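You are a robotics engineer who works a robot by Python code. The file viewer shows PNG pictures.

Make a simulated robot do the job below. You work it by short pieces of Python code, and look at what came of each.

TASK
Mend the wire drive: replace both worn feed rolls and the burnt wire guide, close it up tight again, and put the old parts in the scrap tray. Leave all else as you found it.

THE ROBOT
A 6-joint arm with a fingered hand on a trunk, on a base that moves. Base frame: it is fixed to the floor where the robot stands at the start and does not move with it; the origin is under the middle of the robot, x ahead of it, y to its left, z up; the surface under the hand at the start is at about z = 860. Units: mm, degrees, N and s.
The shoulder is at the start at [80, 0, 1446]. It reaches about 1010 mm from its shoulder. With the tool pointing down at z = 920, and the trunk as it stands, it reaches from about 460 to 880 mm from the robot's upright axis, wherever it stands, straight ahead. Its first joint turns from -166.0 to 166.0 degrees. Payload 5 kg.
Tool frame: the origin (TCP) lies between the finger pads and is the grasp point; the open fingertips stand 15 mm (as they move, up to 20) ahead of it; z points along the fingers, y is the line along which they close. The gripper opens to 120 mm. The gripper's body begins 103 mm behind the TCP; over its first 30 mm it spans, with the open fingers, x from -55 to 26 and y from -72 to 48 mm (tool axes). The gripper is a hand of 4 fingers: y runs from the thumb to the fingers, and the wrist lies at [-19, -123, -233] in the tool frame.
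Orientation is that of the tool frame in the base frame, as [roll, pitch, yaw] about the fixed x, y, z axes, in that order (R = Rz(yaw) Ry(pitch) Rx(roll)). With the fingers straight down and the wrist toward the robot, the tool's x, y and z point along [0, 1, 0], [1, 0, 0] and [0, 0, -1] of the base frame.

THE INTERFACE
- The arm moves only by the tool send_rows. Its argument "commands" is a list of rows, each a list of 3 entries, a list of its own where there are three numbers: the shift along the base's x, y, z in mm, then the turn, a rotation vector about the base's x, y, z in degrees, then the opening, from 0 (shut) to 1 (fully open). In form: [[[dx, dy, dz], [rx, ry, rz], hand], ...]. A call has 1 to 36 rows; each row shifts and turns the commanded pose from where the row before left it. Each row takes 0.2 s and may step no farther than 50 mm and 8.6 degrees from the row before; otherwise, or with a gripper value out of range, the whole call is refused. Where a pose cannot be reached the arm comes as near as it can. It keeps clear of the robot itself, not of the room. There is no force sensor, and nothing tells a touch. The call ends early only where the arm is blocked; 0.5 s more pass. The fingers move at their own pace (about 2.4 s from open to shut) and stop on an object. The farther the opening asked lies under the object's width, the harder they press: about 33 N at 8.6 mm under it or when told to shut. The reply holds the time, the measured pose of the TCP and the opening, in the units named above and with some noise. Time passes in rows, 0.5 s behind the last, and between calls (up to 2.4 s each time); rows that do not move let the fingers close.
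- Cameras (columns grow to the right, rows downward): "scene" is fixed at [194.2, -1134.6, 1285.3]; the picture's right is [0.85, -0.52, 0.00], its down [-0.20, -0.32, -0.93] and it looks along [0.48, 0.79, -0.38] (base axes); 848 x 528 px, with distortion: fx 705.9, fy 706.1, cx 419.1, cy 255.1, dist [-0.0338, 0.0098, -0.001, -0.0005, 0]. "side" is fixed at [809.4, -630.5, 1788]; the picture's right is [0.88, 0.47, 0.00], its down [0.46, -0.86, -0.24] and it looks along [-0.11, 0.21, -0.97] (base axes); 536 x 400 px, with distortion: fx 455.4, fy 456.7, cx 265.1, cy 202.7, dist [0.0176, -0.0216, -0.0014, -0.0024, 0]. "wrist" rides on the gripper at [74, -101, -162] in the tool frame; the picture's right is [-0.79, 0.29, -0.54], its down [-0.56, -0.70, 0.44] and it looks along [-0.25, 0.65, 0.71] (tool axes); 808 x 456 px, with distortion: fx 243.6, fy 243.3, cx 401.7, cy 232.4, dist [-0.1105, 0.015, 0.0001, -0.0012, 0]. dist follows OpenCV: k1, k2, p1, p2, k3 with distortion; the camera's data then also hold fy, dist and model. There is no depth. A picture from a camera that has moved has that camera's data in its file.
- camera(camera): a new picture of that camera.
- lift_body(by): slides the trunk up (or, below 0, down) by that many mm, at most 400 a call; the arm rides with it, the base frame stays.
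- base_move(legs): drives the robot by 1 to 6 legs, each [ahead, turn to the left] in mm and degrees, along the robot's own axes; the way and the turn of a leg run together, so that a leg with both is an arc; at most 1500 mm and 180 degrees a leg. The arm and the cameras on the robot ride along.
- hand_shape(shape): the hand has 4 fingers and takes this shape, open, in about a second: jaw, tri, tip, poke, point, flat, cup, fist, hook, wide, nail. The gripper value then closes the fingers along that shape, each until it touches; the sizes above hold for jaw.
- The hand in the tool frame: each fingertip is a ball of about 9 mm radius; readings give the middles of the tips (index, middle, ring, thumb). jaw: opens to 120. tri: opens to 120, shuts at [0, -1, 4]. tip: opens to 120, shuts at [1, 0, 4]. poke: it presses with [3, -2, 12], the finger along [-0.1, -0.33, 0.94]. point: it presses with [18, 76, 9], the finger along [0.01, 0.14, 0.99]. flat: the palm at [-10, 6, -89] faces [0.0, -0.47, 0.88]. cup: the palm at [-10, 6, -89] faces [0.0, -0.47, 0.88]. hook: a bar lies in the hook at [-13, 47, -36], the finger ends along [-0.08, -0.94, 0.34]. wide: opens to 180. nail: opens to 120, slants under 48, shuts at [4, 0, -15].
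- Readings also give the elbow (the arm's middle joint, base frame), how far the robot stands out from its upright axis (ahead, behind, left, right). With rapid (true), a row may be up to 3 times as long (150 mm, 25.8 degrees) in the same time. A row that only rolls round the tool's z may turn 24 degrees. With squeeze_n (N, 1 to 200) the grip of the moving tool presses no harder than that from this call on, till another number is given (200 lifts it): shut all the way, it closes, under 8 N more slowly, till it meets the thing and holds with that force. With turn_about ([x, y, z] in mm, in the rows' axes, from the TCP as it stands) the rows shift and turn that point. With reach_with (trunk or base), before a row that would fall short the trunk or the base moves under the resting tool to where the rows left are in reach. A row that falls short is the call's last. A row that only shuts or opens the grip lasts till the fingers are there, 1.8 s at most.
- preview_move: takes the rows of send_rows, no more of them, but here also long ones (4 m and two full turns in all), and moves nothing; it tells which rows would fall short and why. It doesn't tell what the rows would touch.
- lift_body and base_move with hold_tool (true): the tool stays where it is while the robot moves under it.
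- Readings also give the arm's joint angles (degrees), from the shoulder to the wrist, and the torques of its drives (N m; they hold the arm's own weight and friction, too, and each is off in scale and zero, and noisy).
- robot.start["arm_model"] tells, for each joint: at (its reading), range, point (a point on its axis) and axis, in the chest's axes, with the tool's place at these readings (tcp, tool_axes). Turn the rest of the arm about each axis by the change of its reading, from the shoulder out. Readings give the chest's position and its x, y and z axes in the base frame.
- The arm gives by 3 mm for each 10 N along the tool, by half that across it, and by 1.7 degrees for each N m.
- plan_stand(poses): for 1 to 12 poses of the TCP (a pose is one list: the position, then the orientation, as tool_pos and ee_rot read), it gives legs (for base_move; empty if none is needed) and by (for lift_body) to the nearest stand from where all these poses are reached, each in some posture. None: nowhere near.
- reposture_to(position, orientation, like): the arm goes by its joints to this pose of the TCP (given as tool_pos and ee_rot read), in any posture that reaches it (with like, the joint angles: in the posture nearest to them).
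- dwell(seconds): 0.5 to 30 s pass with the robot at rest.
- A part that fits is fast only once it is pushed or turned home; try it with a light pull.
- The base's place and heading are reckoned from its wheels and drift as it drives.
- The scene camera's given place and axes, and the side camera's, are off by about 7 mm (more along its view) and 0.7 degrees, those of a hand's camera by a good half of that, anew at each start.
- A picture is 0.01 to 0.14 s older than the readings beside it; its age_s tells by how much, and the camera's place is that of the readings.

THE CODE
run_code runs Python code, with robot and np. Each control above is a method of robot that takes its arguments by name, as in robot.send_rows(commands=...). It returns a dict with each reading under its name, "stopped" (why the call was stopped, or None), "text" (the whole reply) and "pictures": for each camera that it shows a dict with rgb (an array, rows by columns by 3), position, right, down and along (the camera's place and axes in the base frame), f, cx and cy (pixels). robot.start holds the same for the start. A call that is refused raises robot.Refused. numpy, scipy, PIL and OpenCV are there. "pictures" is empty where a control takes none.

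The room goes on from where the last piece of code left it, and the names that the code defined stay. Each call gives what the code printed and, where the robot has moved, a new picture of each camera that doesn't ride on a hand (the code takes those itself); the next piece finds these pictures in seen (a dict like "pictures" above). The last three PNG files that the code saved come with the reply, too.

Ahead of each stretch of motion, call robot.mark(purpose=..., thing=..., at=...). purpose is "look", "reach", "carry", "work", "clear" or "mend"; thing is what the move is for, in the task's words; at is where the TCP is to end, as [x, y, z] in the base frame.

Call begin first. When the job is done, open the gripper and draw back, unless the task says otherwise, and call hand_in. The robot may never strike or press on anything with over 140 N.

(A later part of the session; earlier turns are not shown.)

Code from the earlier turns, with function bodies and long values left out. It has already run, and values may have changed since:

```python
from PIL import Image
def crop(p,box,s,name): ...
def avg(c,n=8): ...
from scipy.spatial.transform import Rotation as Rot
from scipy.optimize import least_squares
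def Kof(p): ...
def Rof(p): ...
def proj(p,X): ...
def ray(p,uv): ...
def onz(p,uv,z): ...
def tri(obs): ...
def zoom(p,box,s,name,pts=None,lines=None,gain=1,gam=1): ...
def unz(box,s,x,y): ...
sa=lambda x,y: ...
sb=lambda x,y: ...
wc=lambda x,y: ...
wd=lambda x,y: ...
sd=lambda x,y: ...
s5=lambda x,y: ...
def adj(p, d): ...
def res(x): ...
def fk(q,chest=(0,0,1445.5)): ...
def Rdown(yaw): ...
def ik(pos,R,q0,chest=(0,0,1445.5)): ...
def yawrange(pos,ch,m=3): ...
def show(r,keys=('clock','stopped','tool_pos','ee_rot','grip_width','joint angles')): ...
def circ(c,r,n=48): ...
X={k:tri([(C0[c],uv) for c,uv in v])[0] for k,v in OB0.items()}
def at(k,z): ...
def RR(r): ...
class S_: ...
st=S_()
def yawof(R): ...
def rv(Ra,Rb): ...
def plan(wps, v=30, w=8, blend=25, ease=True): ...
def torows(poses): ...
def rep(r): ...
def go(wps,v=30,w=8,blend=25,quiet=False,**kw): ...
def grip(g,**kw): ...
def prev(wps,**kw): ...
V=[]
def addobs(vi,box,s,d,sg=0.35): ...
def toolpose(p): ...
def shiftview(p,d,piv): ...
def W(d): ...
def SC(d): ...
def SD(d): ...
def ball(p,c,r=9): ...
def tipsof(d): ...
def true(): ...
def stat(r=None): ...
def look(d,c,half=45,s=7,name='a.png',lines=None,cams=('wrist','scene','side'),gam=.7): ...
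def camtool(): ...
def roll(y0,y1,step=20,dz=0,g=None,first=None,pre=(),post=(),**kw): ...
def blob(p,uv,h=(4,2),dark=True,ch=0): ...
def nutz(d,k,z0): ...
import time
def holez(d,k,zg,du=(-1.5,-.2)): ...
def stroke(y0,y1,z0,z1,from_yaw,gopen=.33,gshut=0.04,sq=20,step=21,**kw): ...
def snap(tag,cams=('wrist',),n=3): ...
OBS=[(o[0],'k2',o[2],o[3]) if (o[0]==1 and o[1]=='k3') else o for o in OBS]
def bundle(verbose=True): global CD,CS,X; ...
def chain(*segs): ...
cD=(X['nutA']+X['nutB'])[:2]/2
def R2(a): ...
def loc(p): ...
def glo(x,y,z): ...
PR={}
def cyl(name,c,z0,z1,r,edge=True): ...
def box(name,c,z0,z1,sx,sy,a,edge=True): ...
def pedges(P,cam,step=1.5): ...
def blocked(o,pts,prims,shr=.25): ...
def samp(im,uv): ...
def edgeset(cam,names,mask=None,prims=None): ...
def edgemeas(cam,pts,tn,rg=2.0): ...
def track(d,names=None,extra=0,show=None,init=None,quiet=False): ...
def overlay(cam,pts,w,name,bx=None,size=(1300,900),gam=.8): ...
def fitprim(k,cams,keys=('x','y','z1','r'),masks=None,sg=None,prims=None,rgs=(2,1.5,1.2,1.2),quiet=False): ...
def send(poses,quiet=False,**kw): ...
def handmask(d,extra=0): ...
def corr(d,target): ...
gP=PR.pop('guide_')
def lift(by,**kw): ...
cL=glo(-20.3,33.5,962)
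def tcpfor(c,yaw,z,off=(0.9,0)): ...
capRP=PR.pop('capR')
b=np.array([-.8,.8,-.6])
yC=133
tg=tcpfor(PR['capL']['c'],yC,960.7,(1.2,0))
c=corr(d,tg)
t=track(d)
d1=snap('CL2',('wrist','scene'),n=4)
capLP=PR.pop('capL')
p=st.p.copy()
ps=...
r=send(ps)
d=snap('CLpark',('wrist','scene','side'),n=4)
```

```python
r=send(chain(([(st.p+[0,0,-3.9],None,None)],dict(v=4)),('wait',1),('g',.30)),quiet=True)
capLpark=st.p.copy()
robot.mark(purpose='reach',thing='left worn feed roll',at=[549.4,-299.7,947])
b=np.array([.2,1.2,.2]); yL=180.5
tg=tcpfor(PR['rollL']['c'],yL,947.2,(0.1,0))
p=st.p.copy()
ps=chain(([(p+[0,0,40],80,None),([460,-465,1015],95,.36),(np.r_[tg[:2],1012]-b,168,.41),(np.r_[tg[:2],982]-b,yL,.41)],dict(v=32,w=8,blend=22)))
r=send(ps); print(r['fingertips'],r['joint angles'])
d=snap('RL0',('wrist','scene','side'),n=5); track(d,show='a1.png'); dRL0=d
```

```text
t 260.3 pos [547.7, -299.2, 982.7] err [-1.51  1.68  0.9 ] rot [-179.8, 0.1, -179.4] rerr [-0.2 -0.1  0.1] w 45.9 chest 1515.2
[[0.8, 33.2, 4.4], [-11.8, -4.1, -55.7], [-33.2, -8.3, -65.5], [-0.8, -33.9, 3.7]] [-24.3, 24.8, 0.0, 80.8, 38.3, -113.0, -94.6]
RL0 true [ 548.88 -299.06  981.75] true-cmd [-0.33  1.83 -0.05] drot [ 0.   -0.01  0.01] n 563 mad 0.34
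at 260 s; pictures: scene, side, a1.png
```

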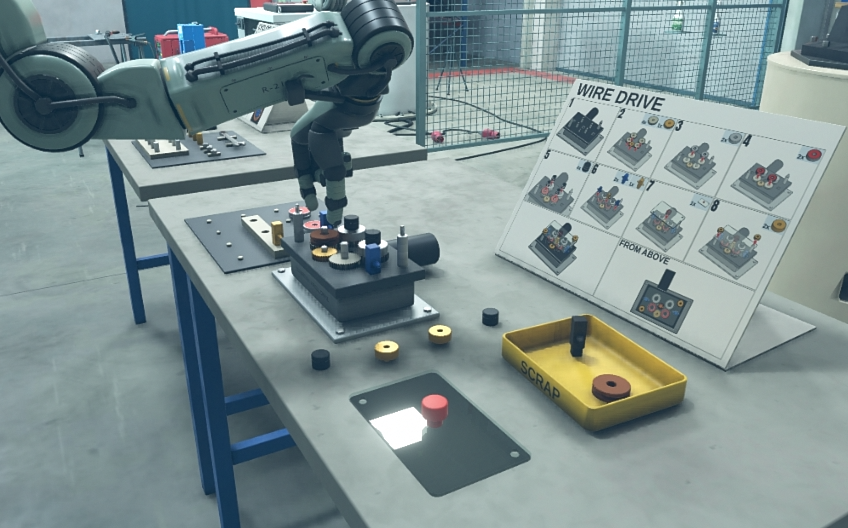

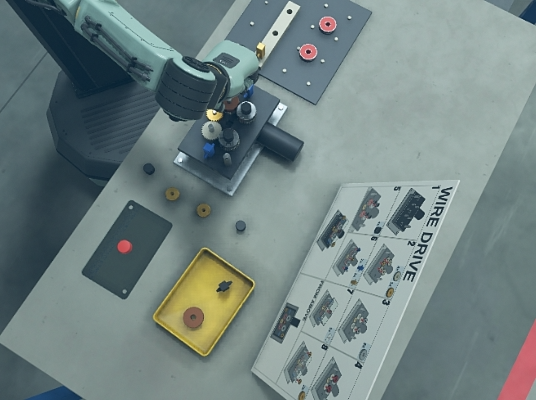

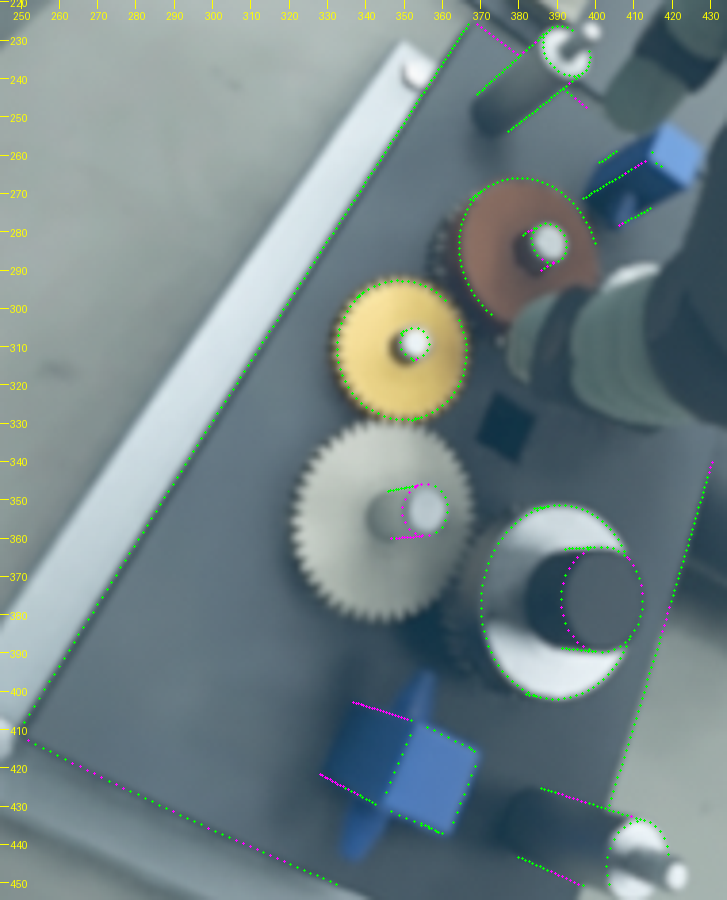

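```python
import copy
def primobs(cam,P,prims,mask,top=True):
    pr=dict(prims); pr['_']=P
    pts,tn,_=edgeset(cam,['_'],mask,pr)
    if top and len(pts): k=np.abs(pts[:,2]-P['z1'])<.01; pts,tn=pts[k],tn[k]
    if len(pts)<8: return None
    c=np.r_[P['c'],P['z1']]; sh=np.zeros(3); uv0=proj(cam,c)[0]
    for rg in (1.8,1.4,1.2):
        cm=dict(cam,cx=cam['cx']+sh[0],cy=cam['cy']+sh[1])
        q,n,w=edgemeas(cm,pts,tn,rg); uv=proj(cam,pts); e=((q-uv)*n).sum(1); sg=np.sign(((uv-uv0)*n).sum(1))
        A=np.c_[n,sg]; ww=w.copy()
        for it in range(4):
            H=(A*ww[:,None]).T@A+np.diag([.01,.01,3]); sh=np.linalg.solve(H,(A*ww[:,None]).T@e); ww=w/(1+((e-A@sh)/.35)**2)
    ev=np.linalg.eigvalsh(np.linalg.inv(np.linalg.inv(H)[:2,:2]))[0]
    if ev<2.5 or ww.sum()<.35*len(pts): return None
    return uv0+sh[:2],max(.2,.7/np.sqrt(ev))
idx={v['tag']:i for i,v in enumerate(V)}
FE={k:copy.deepcopy(PR[k]) for k in ['blueL','blueR','rollFL','rollFR','pinion','postA','postB','rollL']}
FE['pin']=dict(PR['pin'],r=2.9); FE['shR']=dict(PR['shaftR'],r=4.2); FE['shL']=dict(PR['shaftL'],r=4.2)
FE['studA']=dict(PR['studA'],r=2.3); FE['studB']=dict(PR['studB'],r=2.3); FE['capFL']=PR['capFL']; FE['capFR']=PR['capFR']
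for k in ['s1','s2','s3','m1','m2','m3','m4','f1','f2','f3','f4']: FE[k]=dict(t='c',c=X[k][:2].copy(),z0=865,z1=X[k][2],r=3.5)
for k in ['new1','new2']: FE[k]=dict(t='c',c=X[k][:2].copy(),z0=866,z1=X[k][2],r=19.8)
avail=lambda k,i: not((k=='shR' and i<idx['CR4']) or (k=='shL' and i<idx['CL4']) or (k=='studA' and i<idx['K0']))
for k,P in FE.items(): X.setdefault(k,np.r_[P['c'],P['z1']])
tags=['A0','K0','G0','G1','G5','CR0','CR4','RR0','CL0','CL4','RL0']; NEW=[]
for tg_ in tags:
    i=idx[tg_]; v=V[i]; m=handmask(v,34 if tg_ in('G5','CR4','CL4') else 0); prims=dict(PR)
    if i<idx['CR4']: prims['capR']=capRP
    if i<idx['CL4']: prims['capL']=capLP
    if i<idx['G5']: prims['guide']=gP
    if i<=idx['K0']: prims['knob']=dict(t='c',c=cD,z0=971,z1=995.7,r=12.5)
    if tg_=='A0': prims['nutA']=dict(t='c',c=X['nutA'][:2],z0=971,z1=986.5,r=14)
    got=[]
    for k,P in FE.items():
        if not avail(k,i): continue
        o=primobs(v['cam'],P,prims,m)
        if o: NEW.append((i,k,o[0],o[1])); got.append(k)
    print(tg_,got)
dS=V[idx['CLpark']]
for key,cam in (('side',SD(dS)),('scene',SC(V[idx['RRtray']]))):
    got=[]
    for k in ['rollFL','rollFR','pinion','postA','postB','rollL','shR','studA','studB']+(['shL'] if key=='side' else []):
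        o=primobs(cam,FE[k],PR if key=='side' else dict(PR,capL=capLP),None)
        if o: NEW.append((key,k,o[0],o[1])); got.append(k)
    print(key,got)
OBS0=list(OBS); OBS=OBS0+NEW
t0=time.time(); bundle(); print(time.time()-t0)
for k in FE: 
    if k in X and k[0] not in 'smfn' or k[:2] in('sh','st'): print(k,X[k],X[k]-np.r_[FE[k]['c'],FE[k]['z1']])
```

```text
A0 ['blueL', 'blueR', 'rollFL', 'rollFR', 'postB', 'studB', 's1', 'm1', 'm2', 'f1', 'f2', 'new2']
K0 ['blueL', 'rollFL', 'pinion', 'postA', 'pin', 's1', 's2', 'm1', 'm2', 'm3', 'f1', 'f2', 'f3', 'f4', 'new1', 'new2']
G0 ['blueL', 'blueR', 'rollFL', 'rollFR', 'pinion', 'postA', 'postB', 'rollL', 'pin', 'studA', 'studB', 'capFL', 'capFR', 'm1', 'm2', 'f1', 'f2', 'f3', 'new2']
G1 ['blueL', 'rollFL', 'pinion', 'postA', 'rollL', 'pin', 'studA', 'capFL', 's1', 'm1', 'm2', 'm3', 'f1', 'f2', 'f3', 'f4', 'new1', 'new2']
G5 ['blueL', 'rollFL', 'pinion', 'postA', 'rollL', 'pin', 'studA', 'capFL', 's1', 's2', 'm1', 'm2', 'm3', 'f1', 'f2', 'f3', 'f4', 'new1', 'new2']
CR0 ['blueL', 'rollFL', 'pinion', 'postA', 'rollL', 'pin', 'studA', 's1', 's2', 's3', 'm1', 'm2', 'm3', 'f1', 'f2', 'f3', 'new1', 'new2']
CR4 ['blueL', 'blueR', 'rollFL', 'pinion', 'postA', 'rollL', 'pin', 'studA', 'capFL', 's1', 's2', 's3', 'm1', 'm2', 'm3', 'm4', 'f1', 'f2', 'f3', 'f4', 'new1', 'new2']
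RR0 ['blueL', 'pinion', 'postA', 'rollL', 'pin', 'shR', 'studA', 's1', 's2', 's3', 'm1', 'm2', 'm3', 'f2', 'new1', 'new2']
CL0 ['blueL', 'blueR', 'rollFR', 'pinion', 'postA', 'postB', 'rollL', 'pin', 'shR', 'studA', 'capFR', 's1', 's2', 's3', 'm1', 'm2', 'm3', 'm4', 'f1', 'f2', 'f3', 'f4', 'new1', 'new2']
CL4 ['blueL', 'blueR', 'rollFR', 'pinion', 'postA', 'postB', 'rollL', 'pin', 'shR', 'studA', 's1', 's2', 's3', 'm1', 'm2', 'm3', 'm4', 'f1', 'f2', 'f3', 'f4', 'new1', 'new2']
RL0 ['blueR', 'rollFR', 'pinion', 'postA', 'rollL', 'pin', 'shR', 'shL', 'studA', 'capFR', 's1', 's2', 's3']
side ['rollFL', 'rollFR', 'pinion', 'postA', 'postB', 'rollL', 'shR', 'studA', 'studB', 'shL']
scene ['rollFL', 'rollFR', 'pinion', 'postA', 'postB', 'rollL', 'shR']
scene rms 0.2 []
w0 rms 0.26 [('bFR', array([-1.4,  0.5]))]
side rms 0.28 [('bFR', array([-0.1,  0.8])), ('shTL', array([ 0.4, -0.8])), ('shBL', array([0.4, 1.2]))]
0 rms 0.17 []
1 rms 0.28 []
2 rms 0.16 []
13 rms 0.17 []
16 rms 0.29 [('studB', array([ 0.9, -0.9]))]
29 rms 0.18 []
36 rms 0.12 []
37 rms 0.09 []
42 rms 0.12 []
44 rms 0.13 []
48 rms 0.11 []
50 rms 0.13 []
55 rms 0.17 []
58 rms 0.1 []
60 rms 0.1 []
tip [-0.65 -0.29]
tip [0.05 0.03]
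stip [-0.56  0.16]
stip [0.26 0.  ]
stip [-0.07 -0.31]
stip [0.01 0.04]
0 v1 true [ 552.24 -449.54 1117.02] true-cmd [0.54 1.16 0.12] true-read [0.54 1.16 0.12] true-cam [-0.5  -0.54 -0.13 -0.03  0.12  0.05]
1 v2 true [ 590.72 -424.5  1074.58] true-cmd [ 0.72  0.5  -0.42] true-read [-0.68  0.1   0.68] true-cam [ 0.55 -0.44 -0.37  0.08  0.02  0.08]
2 v3 true [ 615.01 -406.3  1020.44] true-cmd [ 0.01  0.7  -1.56] true-read [-0.89  0.9   0.14] true-cam [ 0.08 -0.24 -0.56  0.02  0.02  0.02]
13 Blift true [ 608.86 -409.23 1013.32] true-cmd [ 1.16  1.58 -1.81] true-read [ 0.26 -0.03 -2.08] true-cam [ 0.73  0.05  1.15 -0.01 -0.03 -0.05]
16 A0 true [ 528.4  -257.55 1005.36] true-cmd [ 0.26  1.3  -1.84] true-read [ 0.   -0.15 -0.84] true-cam [ 0.05 -1.29  1.25 -0.2  -0.06 -0.01]
29 K0 true [ 568.28 -334.28 1017.56] true-cmd [0.43 0.34 0.36] true-read [-0.82  1.02 -0.74] true-cam [-0.93 -1.98  0.12 -0.01 -0.   -0.07]
36 G0 true [ 544.19 -449.09 1039.76] true-cmd [-0.81  0.91 -0.24] true-read [ 0.39  1.31 -1.24] true-cam [ 0.32 -0.44  0.91  0.05  0.02  0.1 ]
37 G1 true [ 568.02 -336.2   983.96] true-cmd [-0.49 -1.8  -0.94] true-read [0.12 0.9  0.96] true-cam [-0.32  0.14 -0.4   0.07 -0.03  0.02]
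42 G5 true [ 568.29 -332.19 1024.12] true-cmd [-0.52  0.06 -0.17] true-read [ 1.39  0.61 -0.68] true-cam [-0.01 -0.42  0.12 -0.   -0.    0.08]
44 CR0 true [ 545.3  -365.07  985.5 ] true-cmd [-2.12  1.54  0.1 ] true-read [-0.2  -0.07 -0.2 ] true-cam [-0.92 -0.74  0.29  0.02 -0.    0.  ]
48 CR4 true [ 547.56 -367.61 1009.  ] true-cmd [-1.48  0.94 -1.04] true-read [0.36 0.29 0.8 ] true-cam [ 0.23  0.04 -0.31  0.04 -0.   -0.03]
50 RR0 true [ 548.54 -366.75  980.18] true-cmd [ 0.07  1.09 -0.72] true-read [ 0.64 -0.45 -0.32] true-cam [ 0.09 -0.81  0.42 -0.04 -0.01 -0.02]
55 CL0 true [ 551.44 -298.88  984.5 ] true-cmd [ 0.37  2.4  -0.1 ] true-read [ 0.04 -1.08  0.  ] true-cam [-0.04  0.08  0.03 -0.03 -0.   -0.06]
58 CL4 true [ 550.46 -299.83 1010.07] true-cmd [0.68 2.14 1.07] true-read [-0.24  0.07 -0.13] true-cam [-0.48 -0.1   0.69 -0.04 -0.01 -0.06]
60 RL0 true [ 548.84 -298.25  981.54] true-cmd [-0.37  2.63 -0.26] true-read [ 1.14  0.95 -1.16] true-cam [-0.79  0.89  0.13  0.06  0.   -0.08]
[[-4.57  4.51  1.49  0.15  0.14 -0.16]
 [ 0.09 -1.47 -3.89 -0.08  0.71 -0.22]
 [-1.95  6.64 -6.3  -0.35 -0.15  0.02]] [-5.   -3.07 -0.49]
sd knob [0.27 0.27 0.49]
nutA [ 528.97 -256.98  986.46]
nutB [ 607.8  -410.07  986.24]
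studB [ 608.1  -409.65  978.88]
knob [ 568.68 -333.25  995.46]
capL [ 549.41 -298.84  962.13]
capR [ 546.58 -366.1   961.43]
new1 [636.56   1.13 877.55]
new2 [628.55 -82.87 877.81]
gnew [ 539.16 -142.68  915.46]
plNR [ 501.94 -430.2   923.79]
k1 [ 469.23 -359.69  860.49]
k2 [ 468.83 -424.37  860.77]
k3 [ 508.97 -472.15  860.62]
5.911165952682495
blueL [ 571.95 -257.64  959.94] [ 0.48  1.29 -0.44]
blueR [ 565.04 -409.07  959.91] [-0.16  0.23 -0.27]
rollFL [ 590.6  -300.51  944.4 ] [ 0.57  0.88 -0.92]
rollFR [ 587.24 -368.31  944.47] [-0.19  0.31 -0.37]
pinion [ 533.35 -331.91  932.91] [-0.22  0.75 -0.38]
postA [ 529.07 -256.91  966.22] [ 0.33  1.25 -1.38]
postB [ 607.65 -410.26  965.93] [-0.05 -0.01 -1.67]
rollL [ 549.78 -298.68  944.28] [ 0.47  1.   -0.72]
pin [ 533.49 -331.76  939.38] [ 0.    1.   -0.62]
shR [ 546.53 -366.33  953.71] [ 0.01  0.48 -0.29]
shL [ 549.67 -298.24  953.17] [ 0.36  1.45 -0.83]
studA [ 529.17 -257.05  979.43] [ 0.43  1.1  -0.47]
studB [ 608.1  -409.65  978.88] [ 0.4   0.6  -1.02]
capFL [ 590.31 -300.59  962.09] [0.46 0.82 0.09]
capFR [ 587.23 -368.25  962.1 ] [0.25 0.19 0.1 ]
at 260 s; pictures: none, as the robot has not moved
```

```python
sA=(X['studA']+X['postA']+X['nutA'])[:2]/3; sB=(X['studB']+X['postB']+X['nutB'])[:2]/3
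cD=((sA+sB)+(X['blueL']+X['blueR'])[:2])/4; v_=X['blueL']-X['blueR']; aD=np.arctan2(v_[1],v_[0])-np.pi/2
print(cD,np.degrees(aD)); 
for k in ['studA','studB','blueL','blueR','shL','shR','rollL','rollFL','rollFR','pinion']: print(k,loc(X[k]))
shL=glo(-20.25,33.75,953.5); shR=glo(-20.25,-33.75,953.5); print(shL,shR)
for k,P in FE.items(): P=FE[k]=copy.deepcopy(P); P['c']=X[k][:2].copy(); P['z1']=X[k][2]
for k in ['blueL','blueR','rollFL','rollFR','pinion','postA','postB','rollL','capFL','capFR']: PR[k]['c']=X[k][:2].copy(); PR[k]['z1']=X[k][2]
for k,q in dict(pin='pin',shaftR='shR',shaftL='shL',studA='studA',studB='studB').items(): PR[k]['c']=X[q][:2].copy(); PR[k]['z1']=X[q][2]
for k,q in dict(gearR='shR',gearL='rollL',gearFL='rollFL',gearFR='rollFR').items(): PR[k]['c']=X[q][:2].copy(); PR[k]['z1']=932.8
PR['plate'].update(c=cD.copy(),a=aD,z1=923.7,s=np.array([62.2,99.3])); zT=860.7; yD=90+np.degrees(aD)
def track2(d,extra=0,skip=(),quiet=False,names=None):
    cam0=W(d); t0,R0=toolpose(d['wrist']); m=handmask(d,extra)
    pri=(t0+np.array(d['r']['tool_pos'])+(d['cmd']+b))/3
    x0=np.r_[pri-t0,rv(R0,RR(d['r']))/2]; x=x0.copy()
    for it in range(3):
        cam=shiftview(cam0,x,t0); O=[]
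        for k,P in FE.items():
            if k in skip: continue
            o=primobs(cam,P,PR,m)
            if o: O.append((np.r_[P['c'],P['z1']],o[0],o[1],k))
        if len(O)<2: print('few features',len(O)); break
        Xs=np.array([o[0] for o in O]); uv=np.array([o[1] for o in O]); sg=np.array([o[2] for o in O])
        f=lambda x:np.r_[((proj(shiftview(cam0,x,t0),Xs)-uv)/sg[:,None]).ravel(),(x-x0)/[.8,.8,.8,.05,.05,.05]]
        s=least_squares(f,x,loss='soft_l1',f_scale=1.5); x=s.x
    d['cam']=shiftview(cam0,x,t0); d['true']=t0+x[:3]; d['trueR']=Rot.from_rotvec(np.radians(x[3:])).as_matrix()@R0
    if len(O)>=2 and not quiet:
        e=proj(d['cam'],Xs)-uv
        print(d['tag'],'true',d['true'],'true-cmd',d['true']-d['cmd'],'tilt',rv(d['cmdR'],d['trueR']),'n',len(O),'rms',np.sqrt((e**2).mean()).round(2),'sd',np.sqrt(np.diag(np.linalg.inv(s.jac.T@s.jac)))[:3])
    return d['true']
d=dRL0; track2(d)
tg=tcpfor(shL,yL,946.8,(0.2,0)); c=corr(d,tg)
r=go([(np.r_[c[:2],c[2]+24],yL,.41),(c,yL,.41)],v=8,blend=4); print(r['fingertips'])
d=snap('RL1',('wrist','scene'),n=4); track2(d); print(tg)
look(d,cL+[0,0,-15],half=45,s=8,name='a2.png',cams=('wrist','scene'));
```

```text
[ 568.48 -333.42] -2.6128887785430934
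studA [-42.75  74.5  979.43]
studB [ 43.05 -74.35 978.88]
blueL [  0.02  75.86 959.94]
blueR [  0.02 -75.73 959.91]
shL [-20.39  34.29 953.17]
shR [-20.43 -33.88 953.71]
rollL [-20.26  33.85 944.28]
rollFL [ 20.6   33.88 944.4 ]
rollFR [ 20.33 -34.   944.47]
pinion [-35.16  -0.1  932.91]
[ 549.79 -298.78  953.5 ] [ 546.71 -366.21  953.5 ]
RL0 true [ 548.89 -298.21  981.43] true-cmd [-0.33  2.68 -0.37] tilt [-0.2  -0.07  0.13] n 13 rms 0.11 sd [0.12 0.09 0.22]
t 261.8 pos [551.0, -299.1, 948.1] err [0.69 2.36 0.93] rot [-179.8, 0.0, -179.5] rerr [-0.2 -0.   0. ] w 46.5 chest 1515.2
[[0.8, 33.2, 4.4], [-11.8, -4.1, -55.7], [-33.2, -8.3, -65.5], [0.0, -33.8, 3.9]]
RL1 true [ 549.69 -298.52  947.48] true-cmd [-0.62  2.93  0.31] tilt [-0.2   0.02  0.06] n 9 rms 0.17 sd [0.16 0.09 0.27]
[ 549.99 -298.78  946.8 ]
at 262 s; pictures: scene, side, a2.png
```

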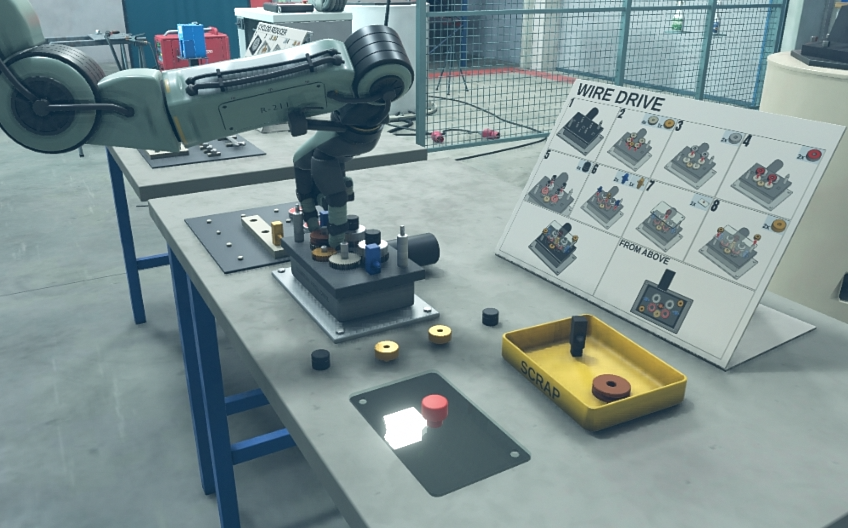

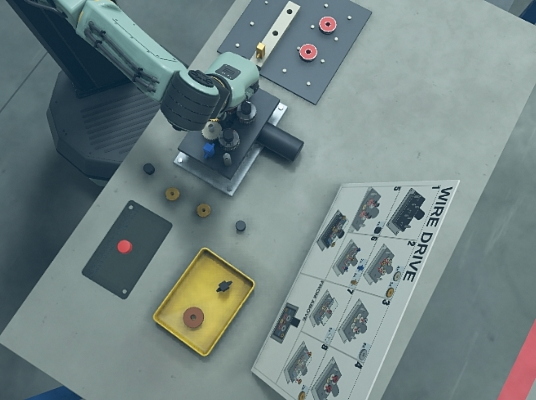

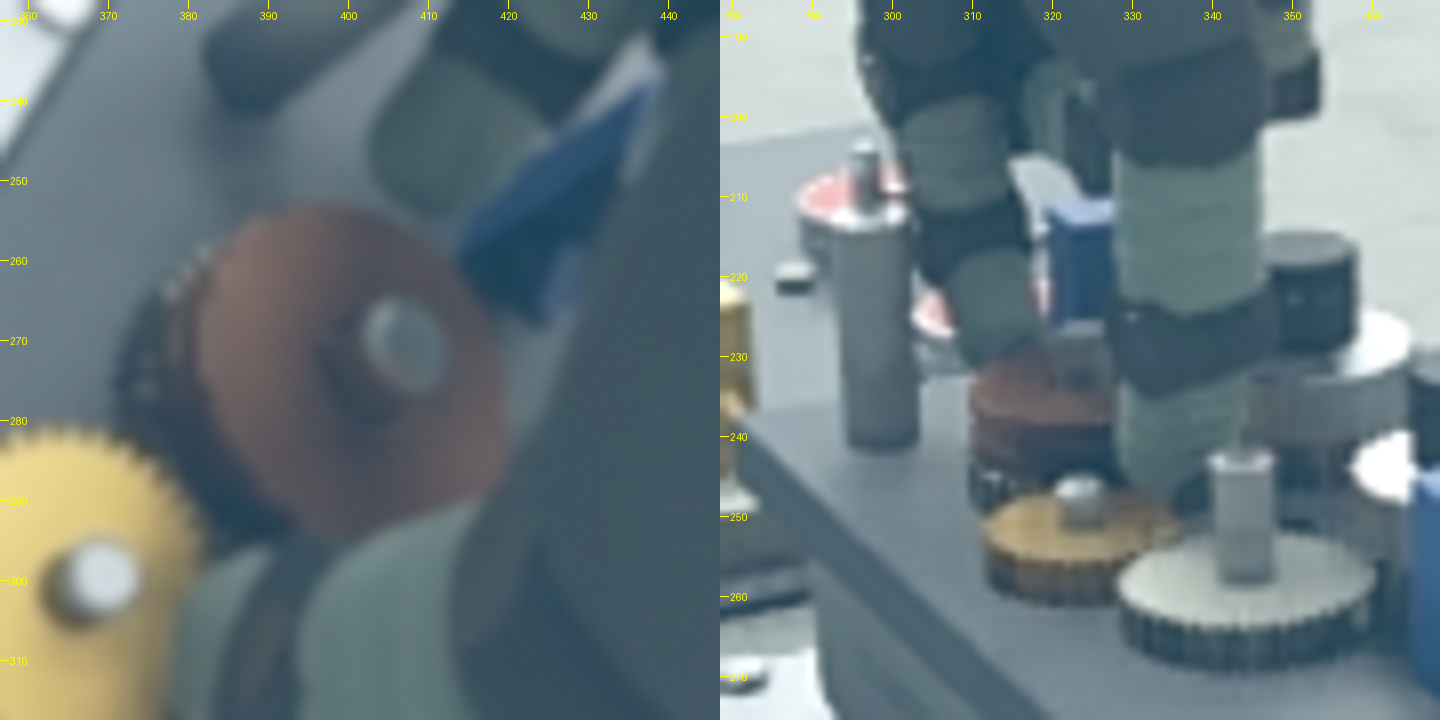

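```python
r=send([(st.p+[0,0,-1.2],st.R,.39),(st.p+[0,0,-1.2],st.R,0.0)],squeeze_n=18); print(r['fingertips'])
d1=snap('RL2',('wrist','scene'),n=4); track2(d1,extra=30); dRL2=d1
robot.mark(purpose='carry',thing='left worn feed roll',at=[678,-645,878])
r=go([(st.p+[0,0,8],None,None)],v=3); print(r['fingertips'])
d=snap('RL3',('wrist','scene'),n=4); track2(d,extra=30)
Image.fromarray(np.vstack([look(x,cL+[0,0,-15],half=35,s=9,name=None,cams=('wrist','scene')) for x in (d1,d)])).save('a1.png')
cyl('gs',onz(SD(V[idx['CLpark']]),(223.5,285.5),911),863,911,9,False); print(PR.pop('gs')['c'])
zoom(V[idx['CLpark']]['side'],(145,240,265,365),7,'a2.png',lines=[proj(CD,circ([x,y,875],20)) for x,y in [(676,-648)]]+[proj(CD,circ([717,-625,911],7))])
```

```text
t 263.1 pos [550.4, -301.0, 948.1] err [0.09 0.46 2.13] rot [-179.6, -0.1, -179.5] rerr [-0.4  0.1  0. ] w 34.1 chest 1515.1
[[-0.2, 26.7, 5.6], [-11.3, -3.8, -59.1], [-32.9, -8.4, -69.0], [0.2, -25.8, 2.9]]
RL2 true [ 550.05 -299.39  946.94] true-cmd [-0.27  2.07  0.96] tilt [-0.39 -0.03  0.03] n 9 rms 0.16 sd [0.15 0.08 0.25]
t 264.3 pos [550.8, -299.6, 953.5] err [ 0.49  1.86 -0.47] rot [-179.8, 0.2, -179.4] rerr [-0.2 -0.2  0.1] w 34.0 chest 1515.2
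[[1.5, 25.7, 4.1], [-11.8, -3.0, -69.2], [-33.0, -6.1, -75.9], [0.2, -25.8, 2.9]]
RL3 true [ 550.52 -299.22  952.98] true-cmd [ 0.2   2.24 -0.99] tilt [-0.18 -0.17  0.07] n 9 rms 0.15 sd [0.15 0.08 0.26]
[ 715.91 -624.6 ]
at 264 s; pictures: scene, side, a1.png, a2.png
```

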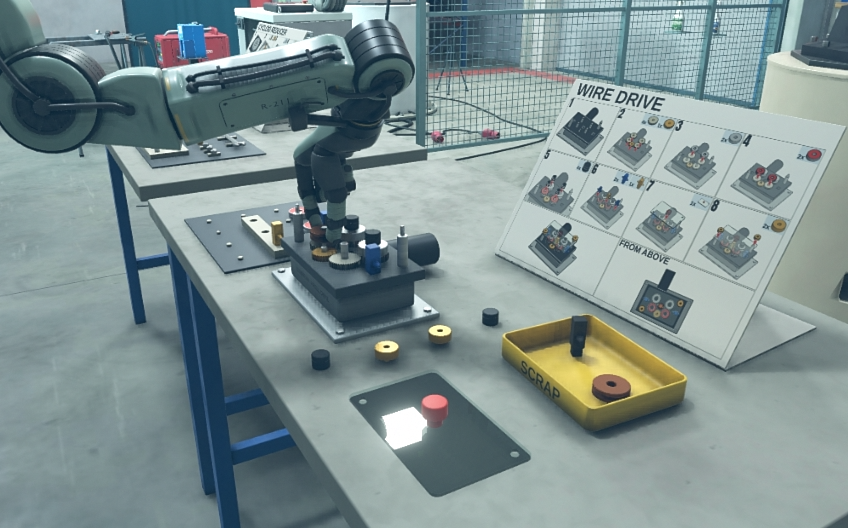

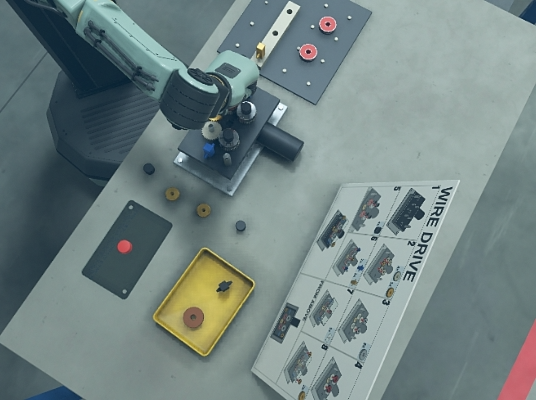

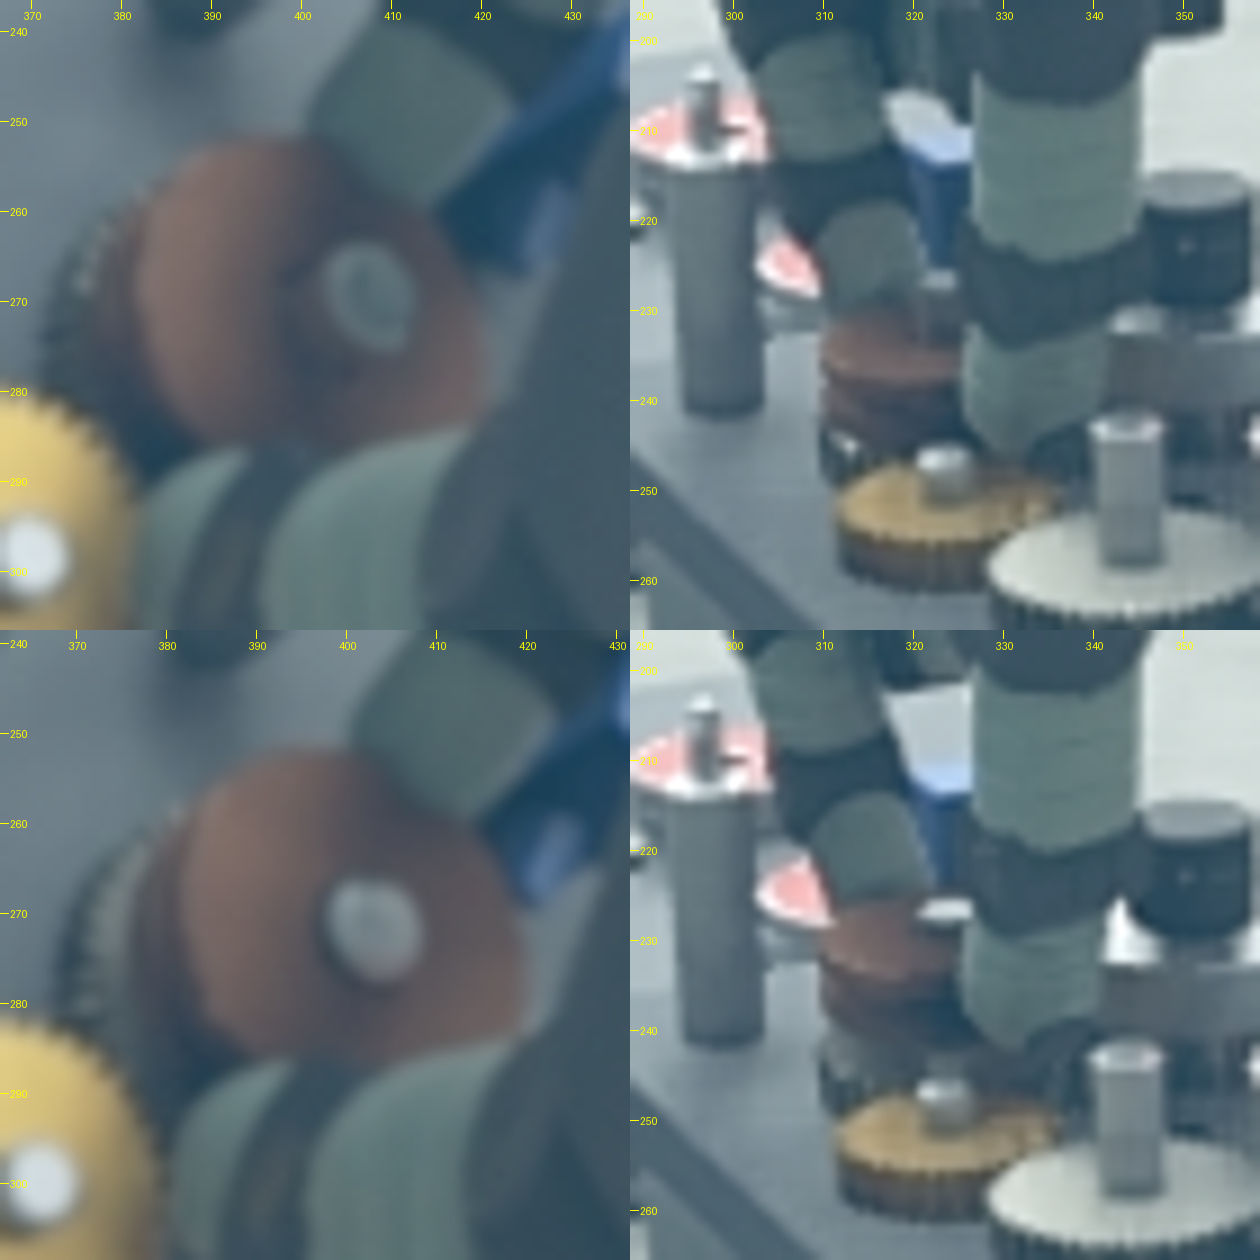

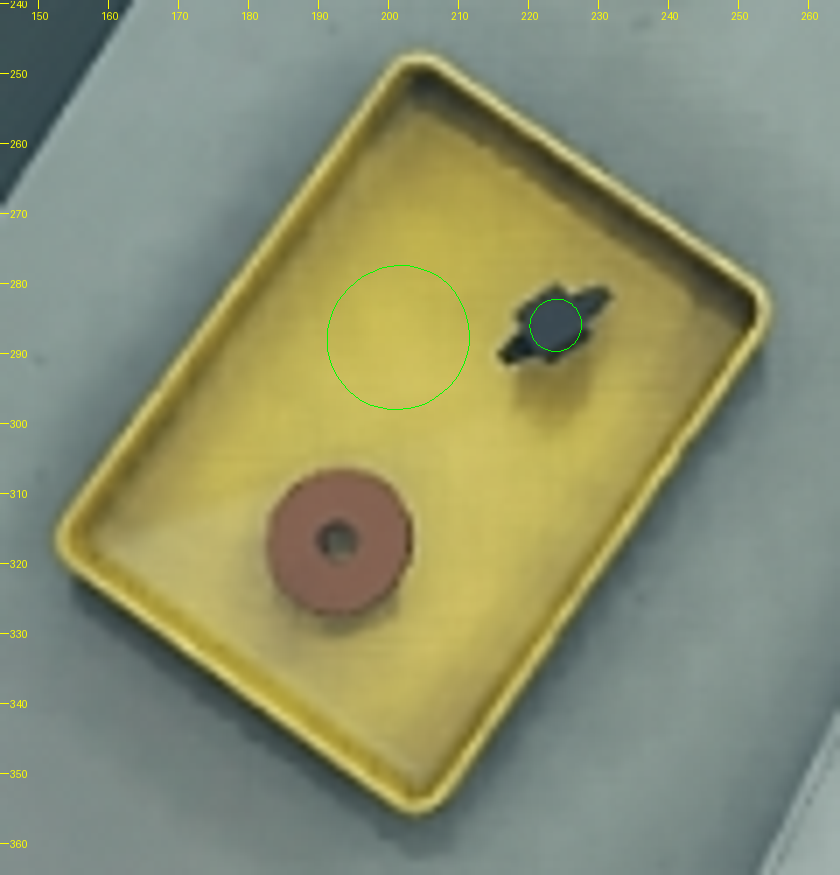

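```python
p=st.p.copy()
ps=chain(([(p+[0,0,20],None,None)],dict(v=5,ease=False)),([(p+[0,0,38],178,None),(p+[0,-10,70],160,None),([620,-500,1015],75,None),([678,-642,950],30,None)],dict(v=32,w=8,blend=12)))
r=send(ps); print(r['fingertips'],r['joint angles'])
PR.pop('rollL'); FE.pop('rollL')
r=lift(-50)
r=go([([678,-642,880.5],30,None)],v=8); stat()
d=snap('RLtray',('wrist','scene','side'),n=4)
look(d,[678,-640,870],half=55,s=7,name='a1.png',lines=[circ([678,-640,862.8],20),circ([678,-640,874.5],20)],cams=('wrist','scene'));
```

```text
t 269.8 pos [678.6, -640.4, 950.7] err [0.6 1.6 0.7] rot [-179.9, 0.0, 29.9] rerr [ 0.09  0.05 -0.1 ] w 33.8 chest 1515.2
[[1.5, 25.7, 4.1], [-11.8, -3.0, -69.2], [-33.0, -6.1, -75.9], [0.2, -25.8, 2.9]] [-14.2, 37.5, 0.0, 53.7, -21.9, -60.8, 38.4]
t 270.9 pos [678.2, -639.3, 899.7] err [ 0.2  2.7 -0.3] rot [179.9, 0.1, 30.0] rerr [-0.14  0.04  0.  ] w 33.8 chest 1468.3
t 272.1 pos [679.7, -640.1, 881.3] err [1.7 1.9 0.8] rot [179.9, 0.1, 30.0] rerr [-0.14  0.04  0.  ] w 33.8 chest 1468.3
  cam [ 679.51 -638.06  881.68] cam-cmd [1.51 3.94 1.18] [0.02 0.08 0.2 ] fk-cmd [1.1  2.87 2.44] tips [[1.5, 25.7, 4.1], [-11.8, -3.0, -69.2], [0.2, -25.8, 2.9]] tq [3.38, 33.32, -3.13, 10.96, -0.47, 0.78, -0.05]
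at 272 s; pictures: scene, side, a1.png
```

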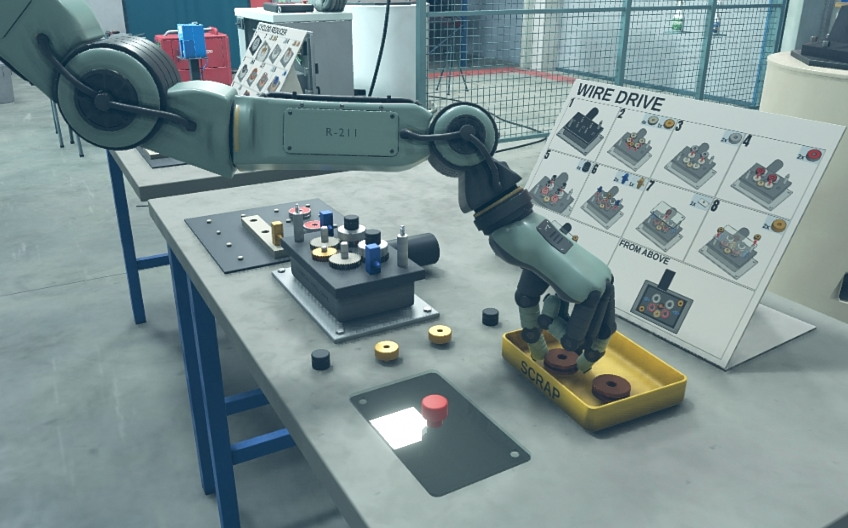

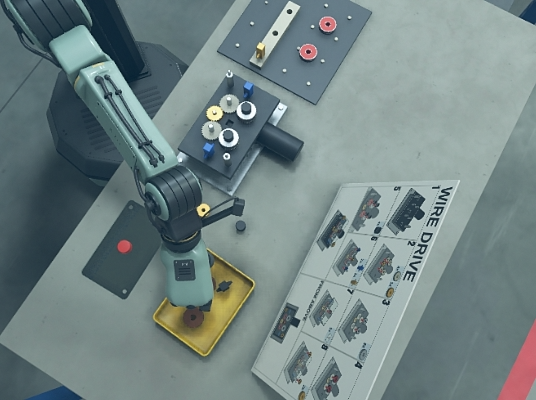

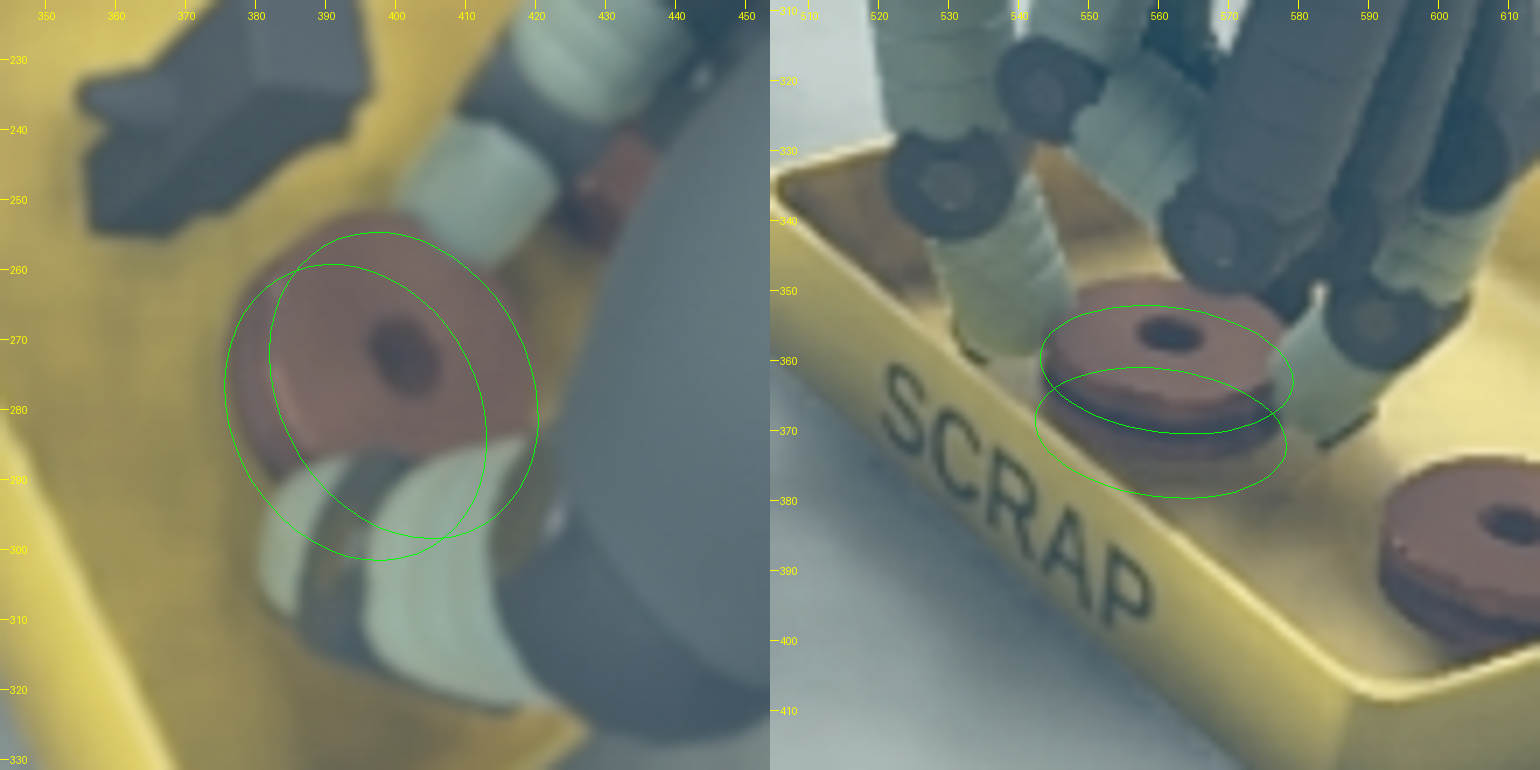

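```python
r=send(chain(([(st.p+[0,0,-4.3],None,None)],dict(v=4)),('wait',1),('g',.41)),quiet=True)
robot.mark(purpose='clear',thing='left worn feed roll',at=[679,-640,930])
r=lift(55)
FE['gearL']=dict(PR['gearL'],r=20.6); FE['gearR']=dict(PR['gearR'],r=20.6)
robot.mark(purpose='reach',thing='new feed roll (near one)',at=[628.5,-82.9,879.5])
b=np.array([.5,2.3,.4]); yN=145
tg=tcpfor(X['new2'],yN,879.3,(0.4,0))
p=st.p.copy()
ps=chain(([(p+[-5,10,45],34,.43),([650,-480,1025],65,.43),([635,-200,1025],125,.43),(np.r_[tg[:2],975]-b,yN,.43),(np.r_[tg[:2],908]-b,yN,.43)],dict(v=38,w=8,blend=30)))
r=send(ps); print(r['fingertips'],r['joint angles'])
d=snap('N20',('wrist','scene','side'),n=5); track2(d,skip=('gearL','gearR'))
look(d,X['new2'],half=60,s=6,name='a1.png',lines=[circ(X['new2'],20),circ(X['new2'],5.2)],cams=('wrist','scene'));
```

```text
t 275.3 pos [678.5, -640.5, 932.1] err [0.5 1.5 0.9] rot [179.9, 0.1, 30.0] rerr [-0.14  0.04  0.  ] w 50.1 chest 1522.2
t 279.6 pos [632.8, -82.1, 908.9] err [4.42 3.3  1.3 ] rot [-179.8, 0.1, 145.1] rerr [-0.22  0.03  0.1 ] w 50.9 chest 1522.2
[[0.1, 34.5, 5.3], [-11.9, -5.1, -56.2], [-33.2, -8.2, -66.0], [0.2, -36.6, 4.3]] [-48.8, 22.2, 0.0, 71.4, 28.2, -69.3, -52.3]
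N20 true [631.44 -82.51 908.63] true-cmd [3.06 2.89 1.03] tilt [-0.26 -0.04  0.14] n 11 rms 0.1 sd [0.1  0.11 0.18]
at 280 s; pictures: scene, side, a1.png
```

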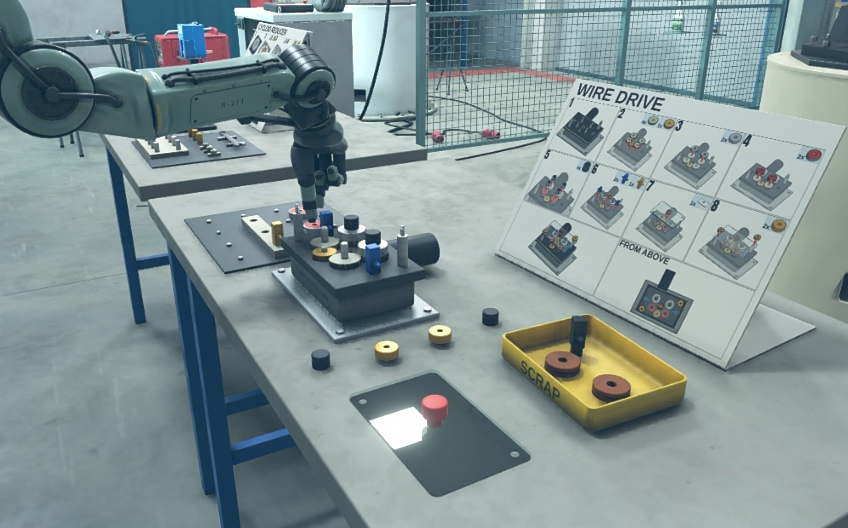

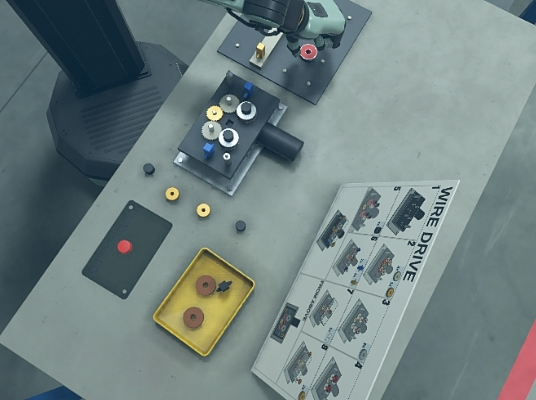

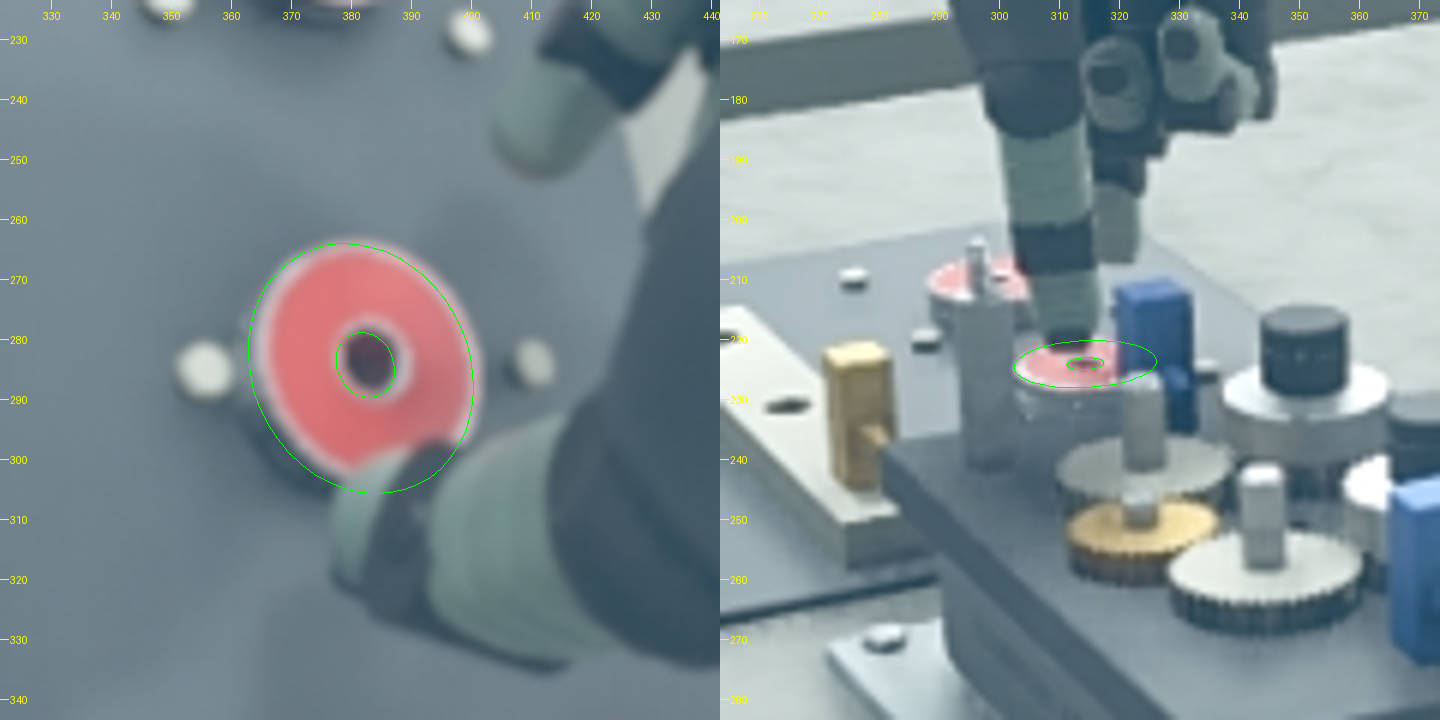

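```python
def look(d,c,half=45,s=7,name='a.png',lines=None,cams=('wrist','scene'),gam=.7):
    ims=[]
    for cam in cams:
        if cam not in d: continue
        p=(d.get('cam') or W(d)) if cam=='wrist' else {'scene':SC,'side':SD}[cam](d); u,v=proj(p,c)[0]; h=half if cam!='side' else int(half*2/3); ss=s if cam!='side' else s*1.5
        u,v=int(u),int(v)
        ims.append(np.array(zoom(p,(u-h,v-h,u+h,v+h),ss,None,lines=None if lines is None else [proj(p,l) for l in lines],gam=gam)))
    H=max(i.shape[0] for i in ims)
    im=np.hstack([np.pad(i,((0,H-i.shape[0]),(0,0),(0,0))) for i in ims])
    if name: Image.fromarray(im).save(name)
    return im
c=corr(d,tg); b=d['true']-d['cmd']
r=go([(np.r_[c[:2],c[2]+17],yN,.42),(c,yN,.42)],v=9,blend=4,quiet=True)
d=snap('N21',('wrist','scene'),n=4); t=track2(d,skip=('gearL','gearR')); print(tg)
assert np.linalg.norm((t-tg))<1.6
r=grip(0.0,squeeze_n=18); print(r['fingertips'])
d1=snap('N22',('wrist','scene','side'),n=4); track2(d1,skip=('gearL','gearR','new2'),extra=30); dN22=d1
look(d1,X['new2'],half=40,s=9,name='a1.png',lines=[circ(X['new2'],20),circ(X['new2'],5.2)],cams=('wrist','side'));
```

```text
N21 true [626.5  -84.7  880.24] true-cmd [0.68 1.29 1.97] tilt [-0.05 -0.17  0.12] n 9 rms 0.28 sd [0.15 0.15 0.22]
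[628.88 -83.1  879.3 ]
Traceback (most recent call last):
  File "code65", line 16, in <module>
    assert np.linalg.norm((t-tg))<1.6
           ^^^^^^^^^^^^^^^^^^^^^^^^^^
AssertionError
at 281 s; pictures: scene, side
```

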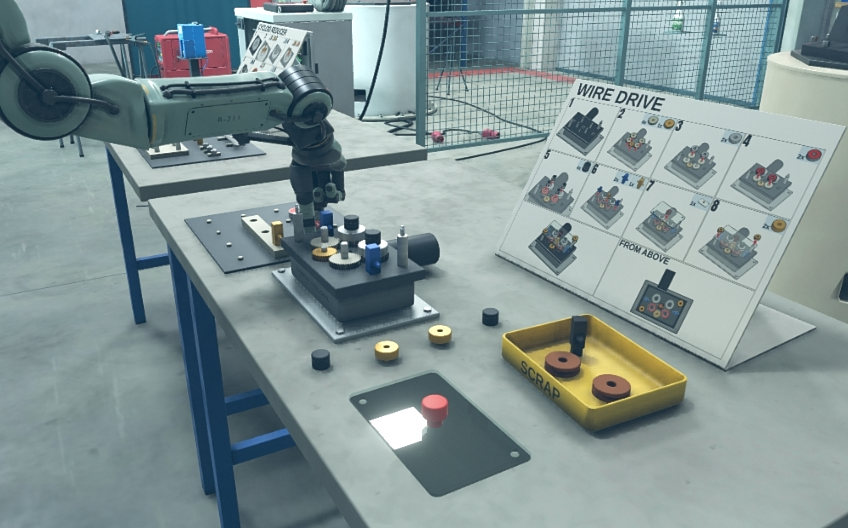

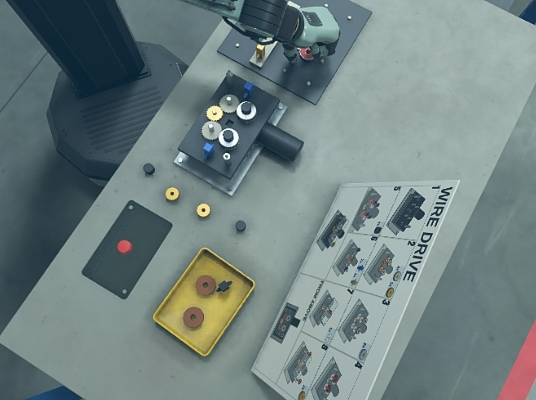

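```python
c=corr(d,tg)
r=go([(c+[-.2,-.1,.1],yN,.42)],v=4,quiet=True)
d=snap('N21b',('wrist','scene'),n=4); t=track2(d,skip=('gearL','gearR')); print(tg)
look(d,X['new2'],half=45,s=9,name='a0.png',lines=[circ(X['new2'],20),circ(X['new2'],5.2)],cams=('wrist',));
if np.linalg.norm((t-tg))<1.6:
    r=grip(0.0,squeeze_n=18); print(r['fingertips'])
    d1=snap('N22',('wrist','scene','side'),n=4); track2(d1,skip=('gearL','gearR','new2'),extra=30); dN22=d1
    look(d1,X['new2'],half=40,s=9,name='a1.png',lines=[circ(X['new2'],20),circ(X['new2'],5.2)],cams=('wrist','side'));
```

```text
N21b true [628.12 -83.12 880.3 ] true-cmd [0.12 1.36 2.87] tilt [-0.01 -0.22  0.12] n 10 rms 0.34 sd [0.14 0.14 0.22]
[628.88 -83.1  879.3 ]
t 282.5 pos [628.7, -81.0, 880.4] err [0.7  3.48 2.97] rot [179.8, 0.2, 145.2] rerr [ 0.05 -0.28  0.2 ] w 40.4 chest 1521.8
[[0.3, 29.0, 4.7], [-11.9, -5.1, -56.2], [-33.2, -8.2, -66.0], [0.0, -29.7, 3.5]]
N22 true [628.84 -82.13 880.44] true-cmd [0.84 2.35 3.02] tilt [-0.03 -0.25  0.18] n 8 rms 0.23 sd [0.14 0.15 0.21]
at 282 s; pictures: scene, side, a0.png, a1.png
```

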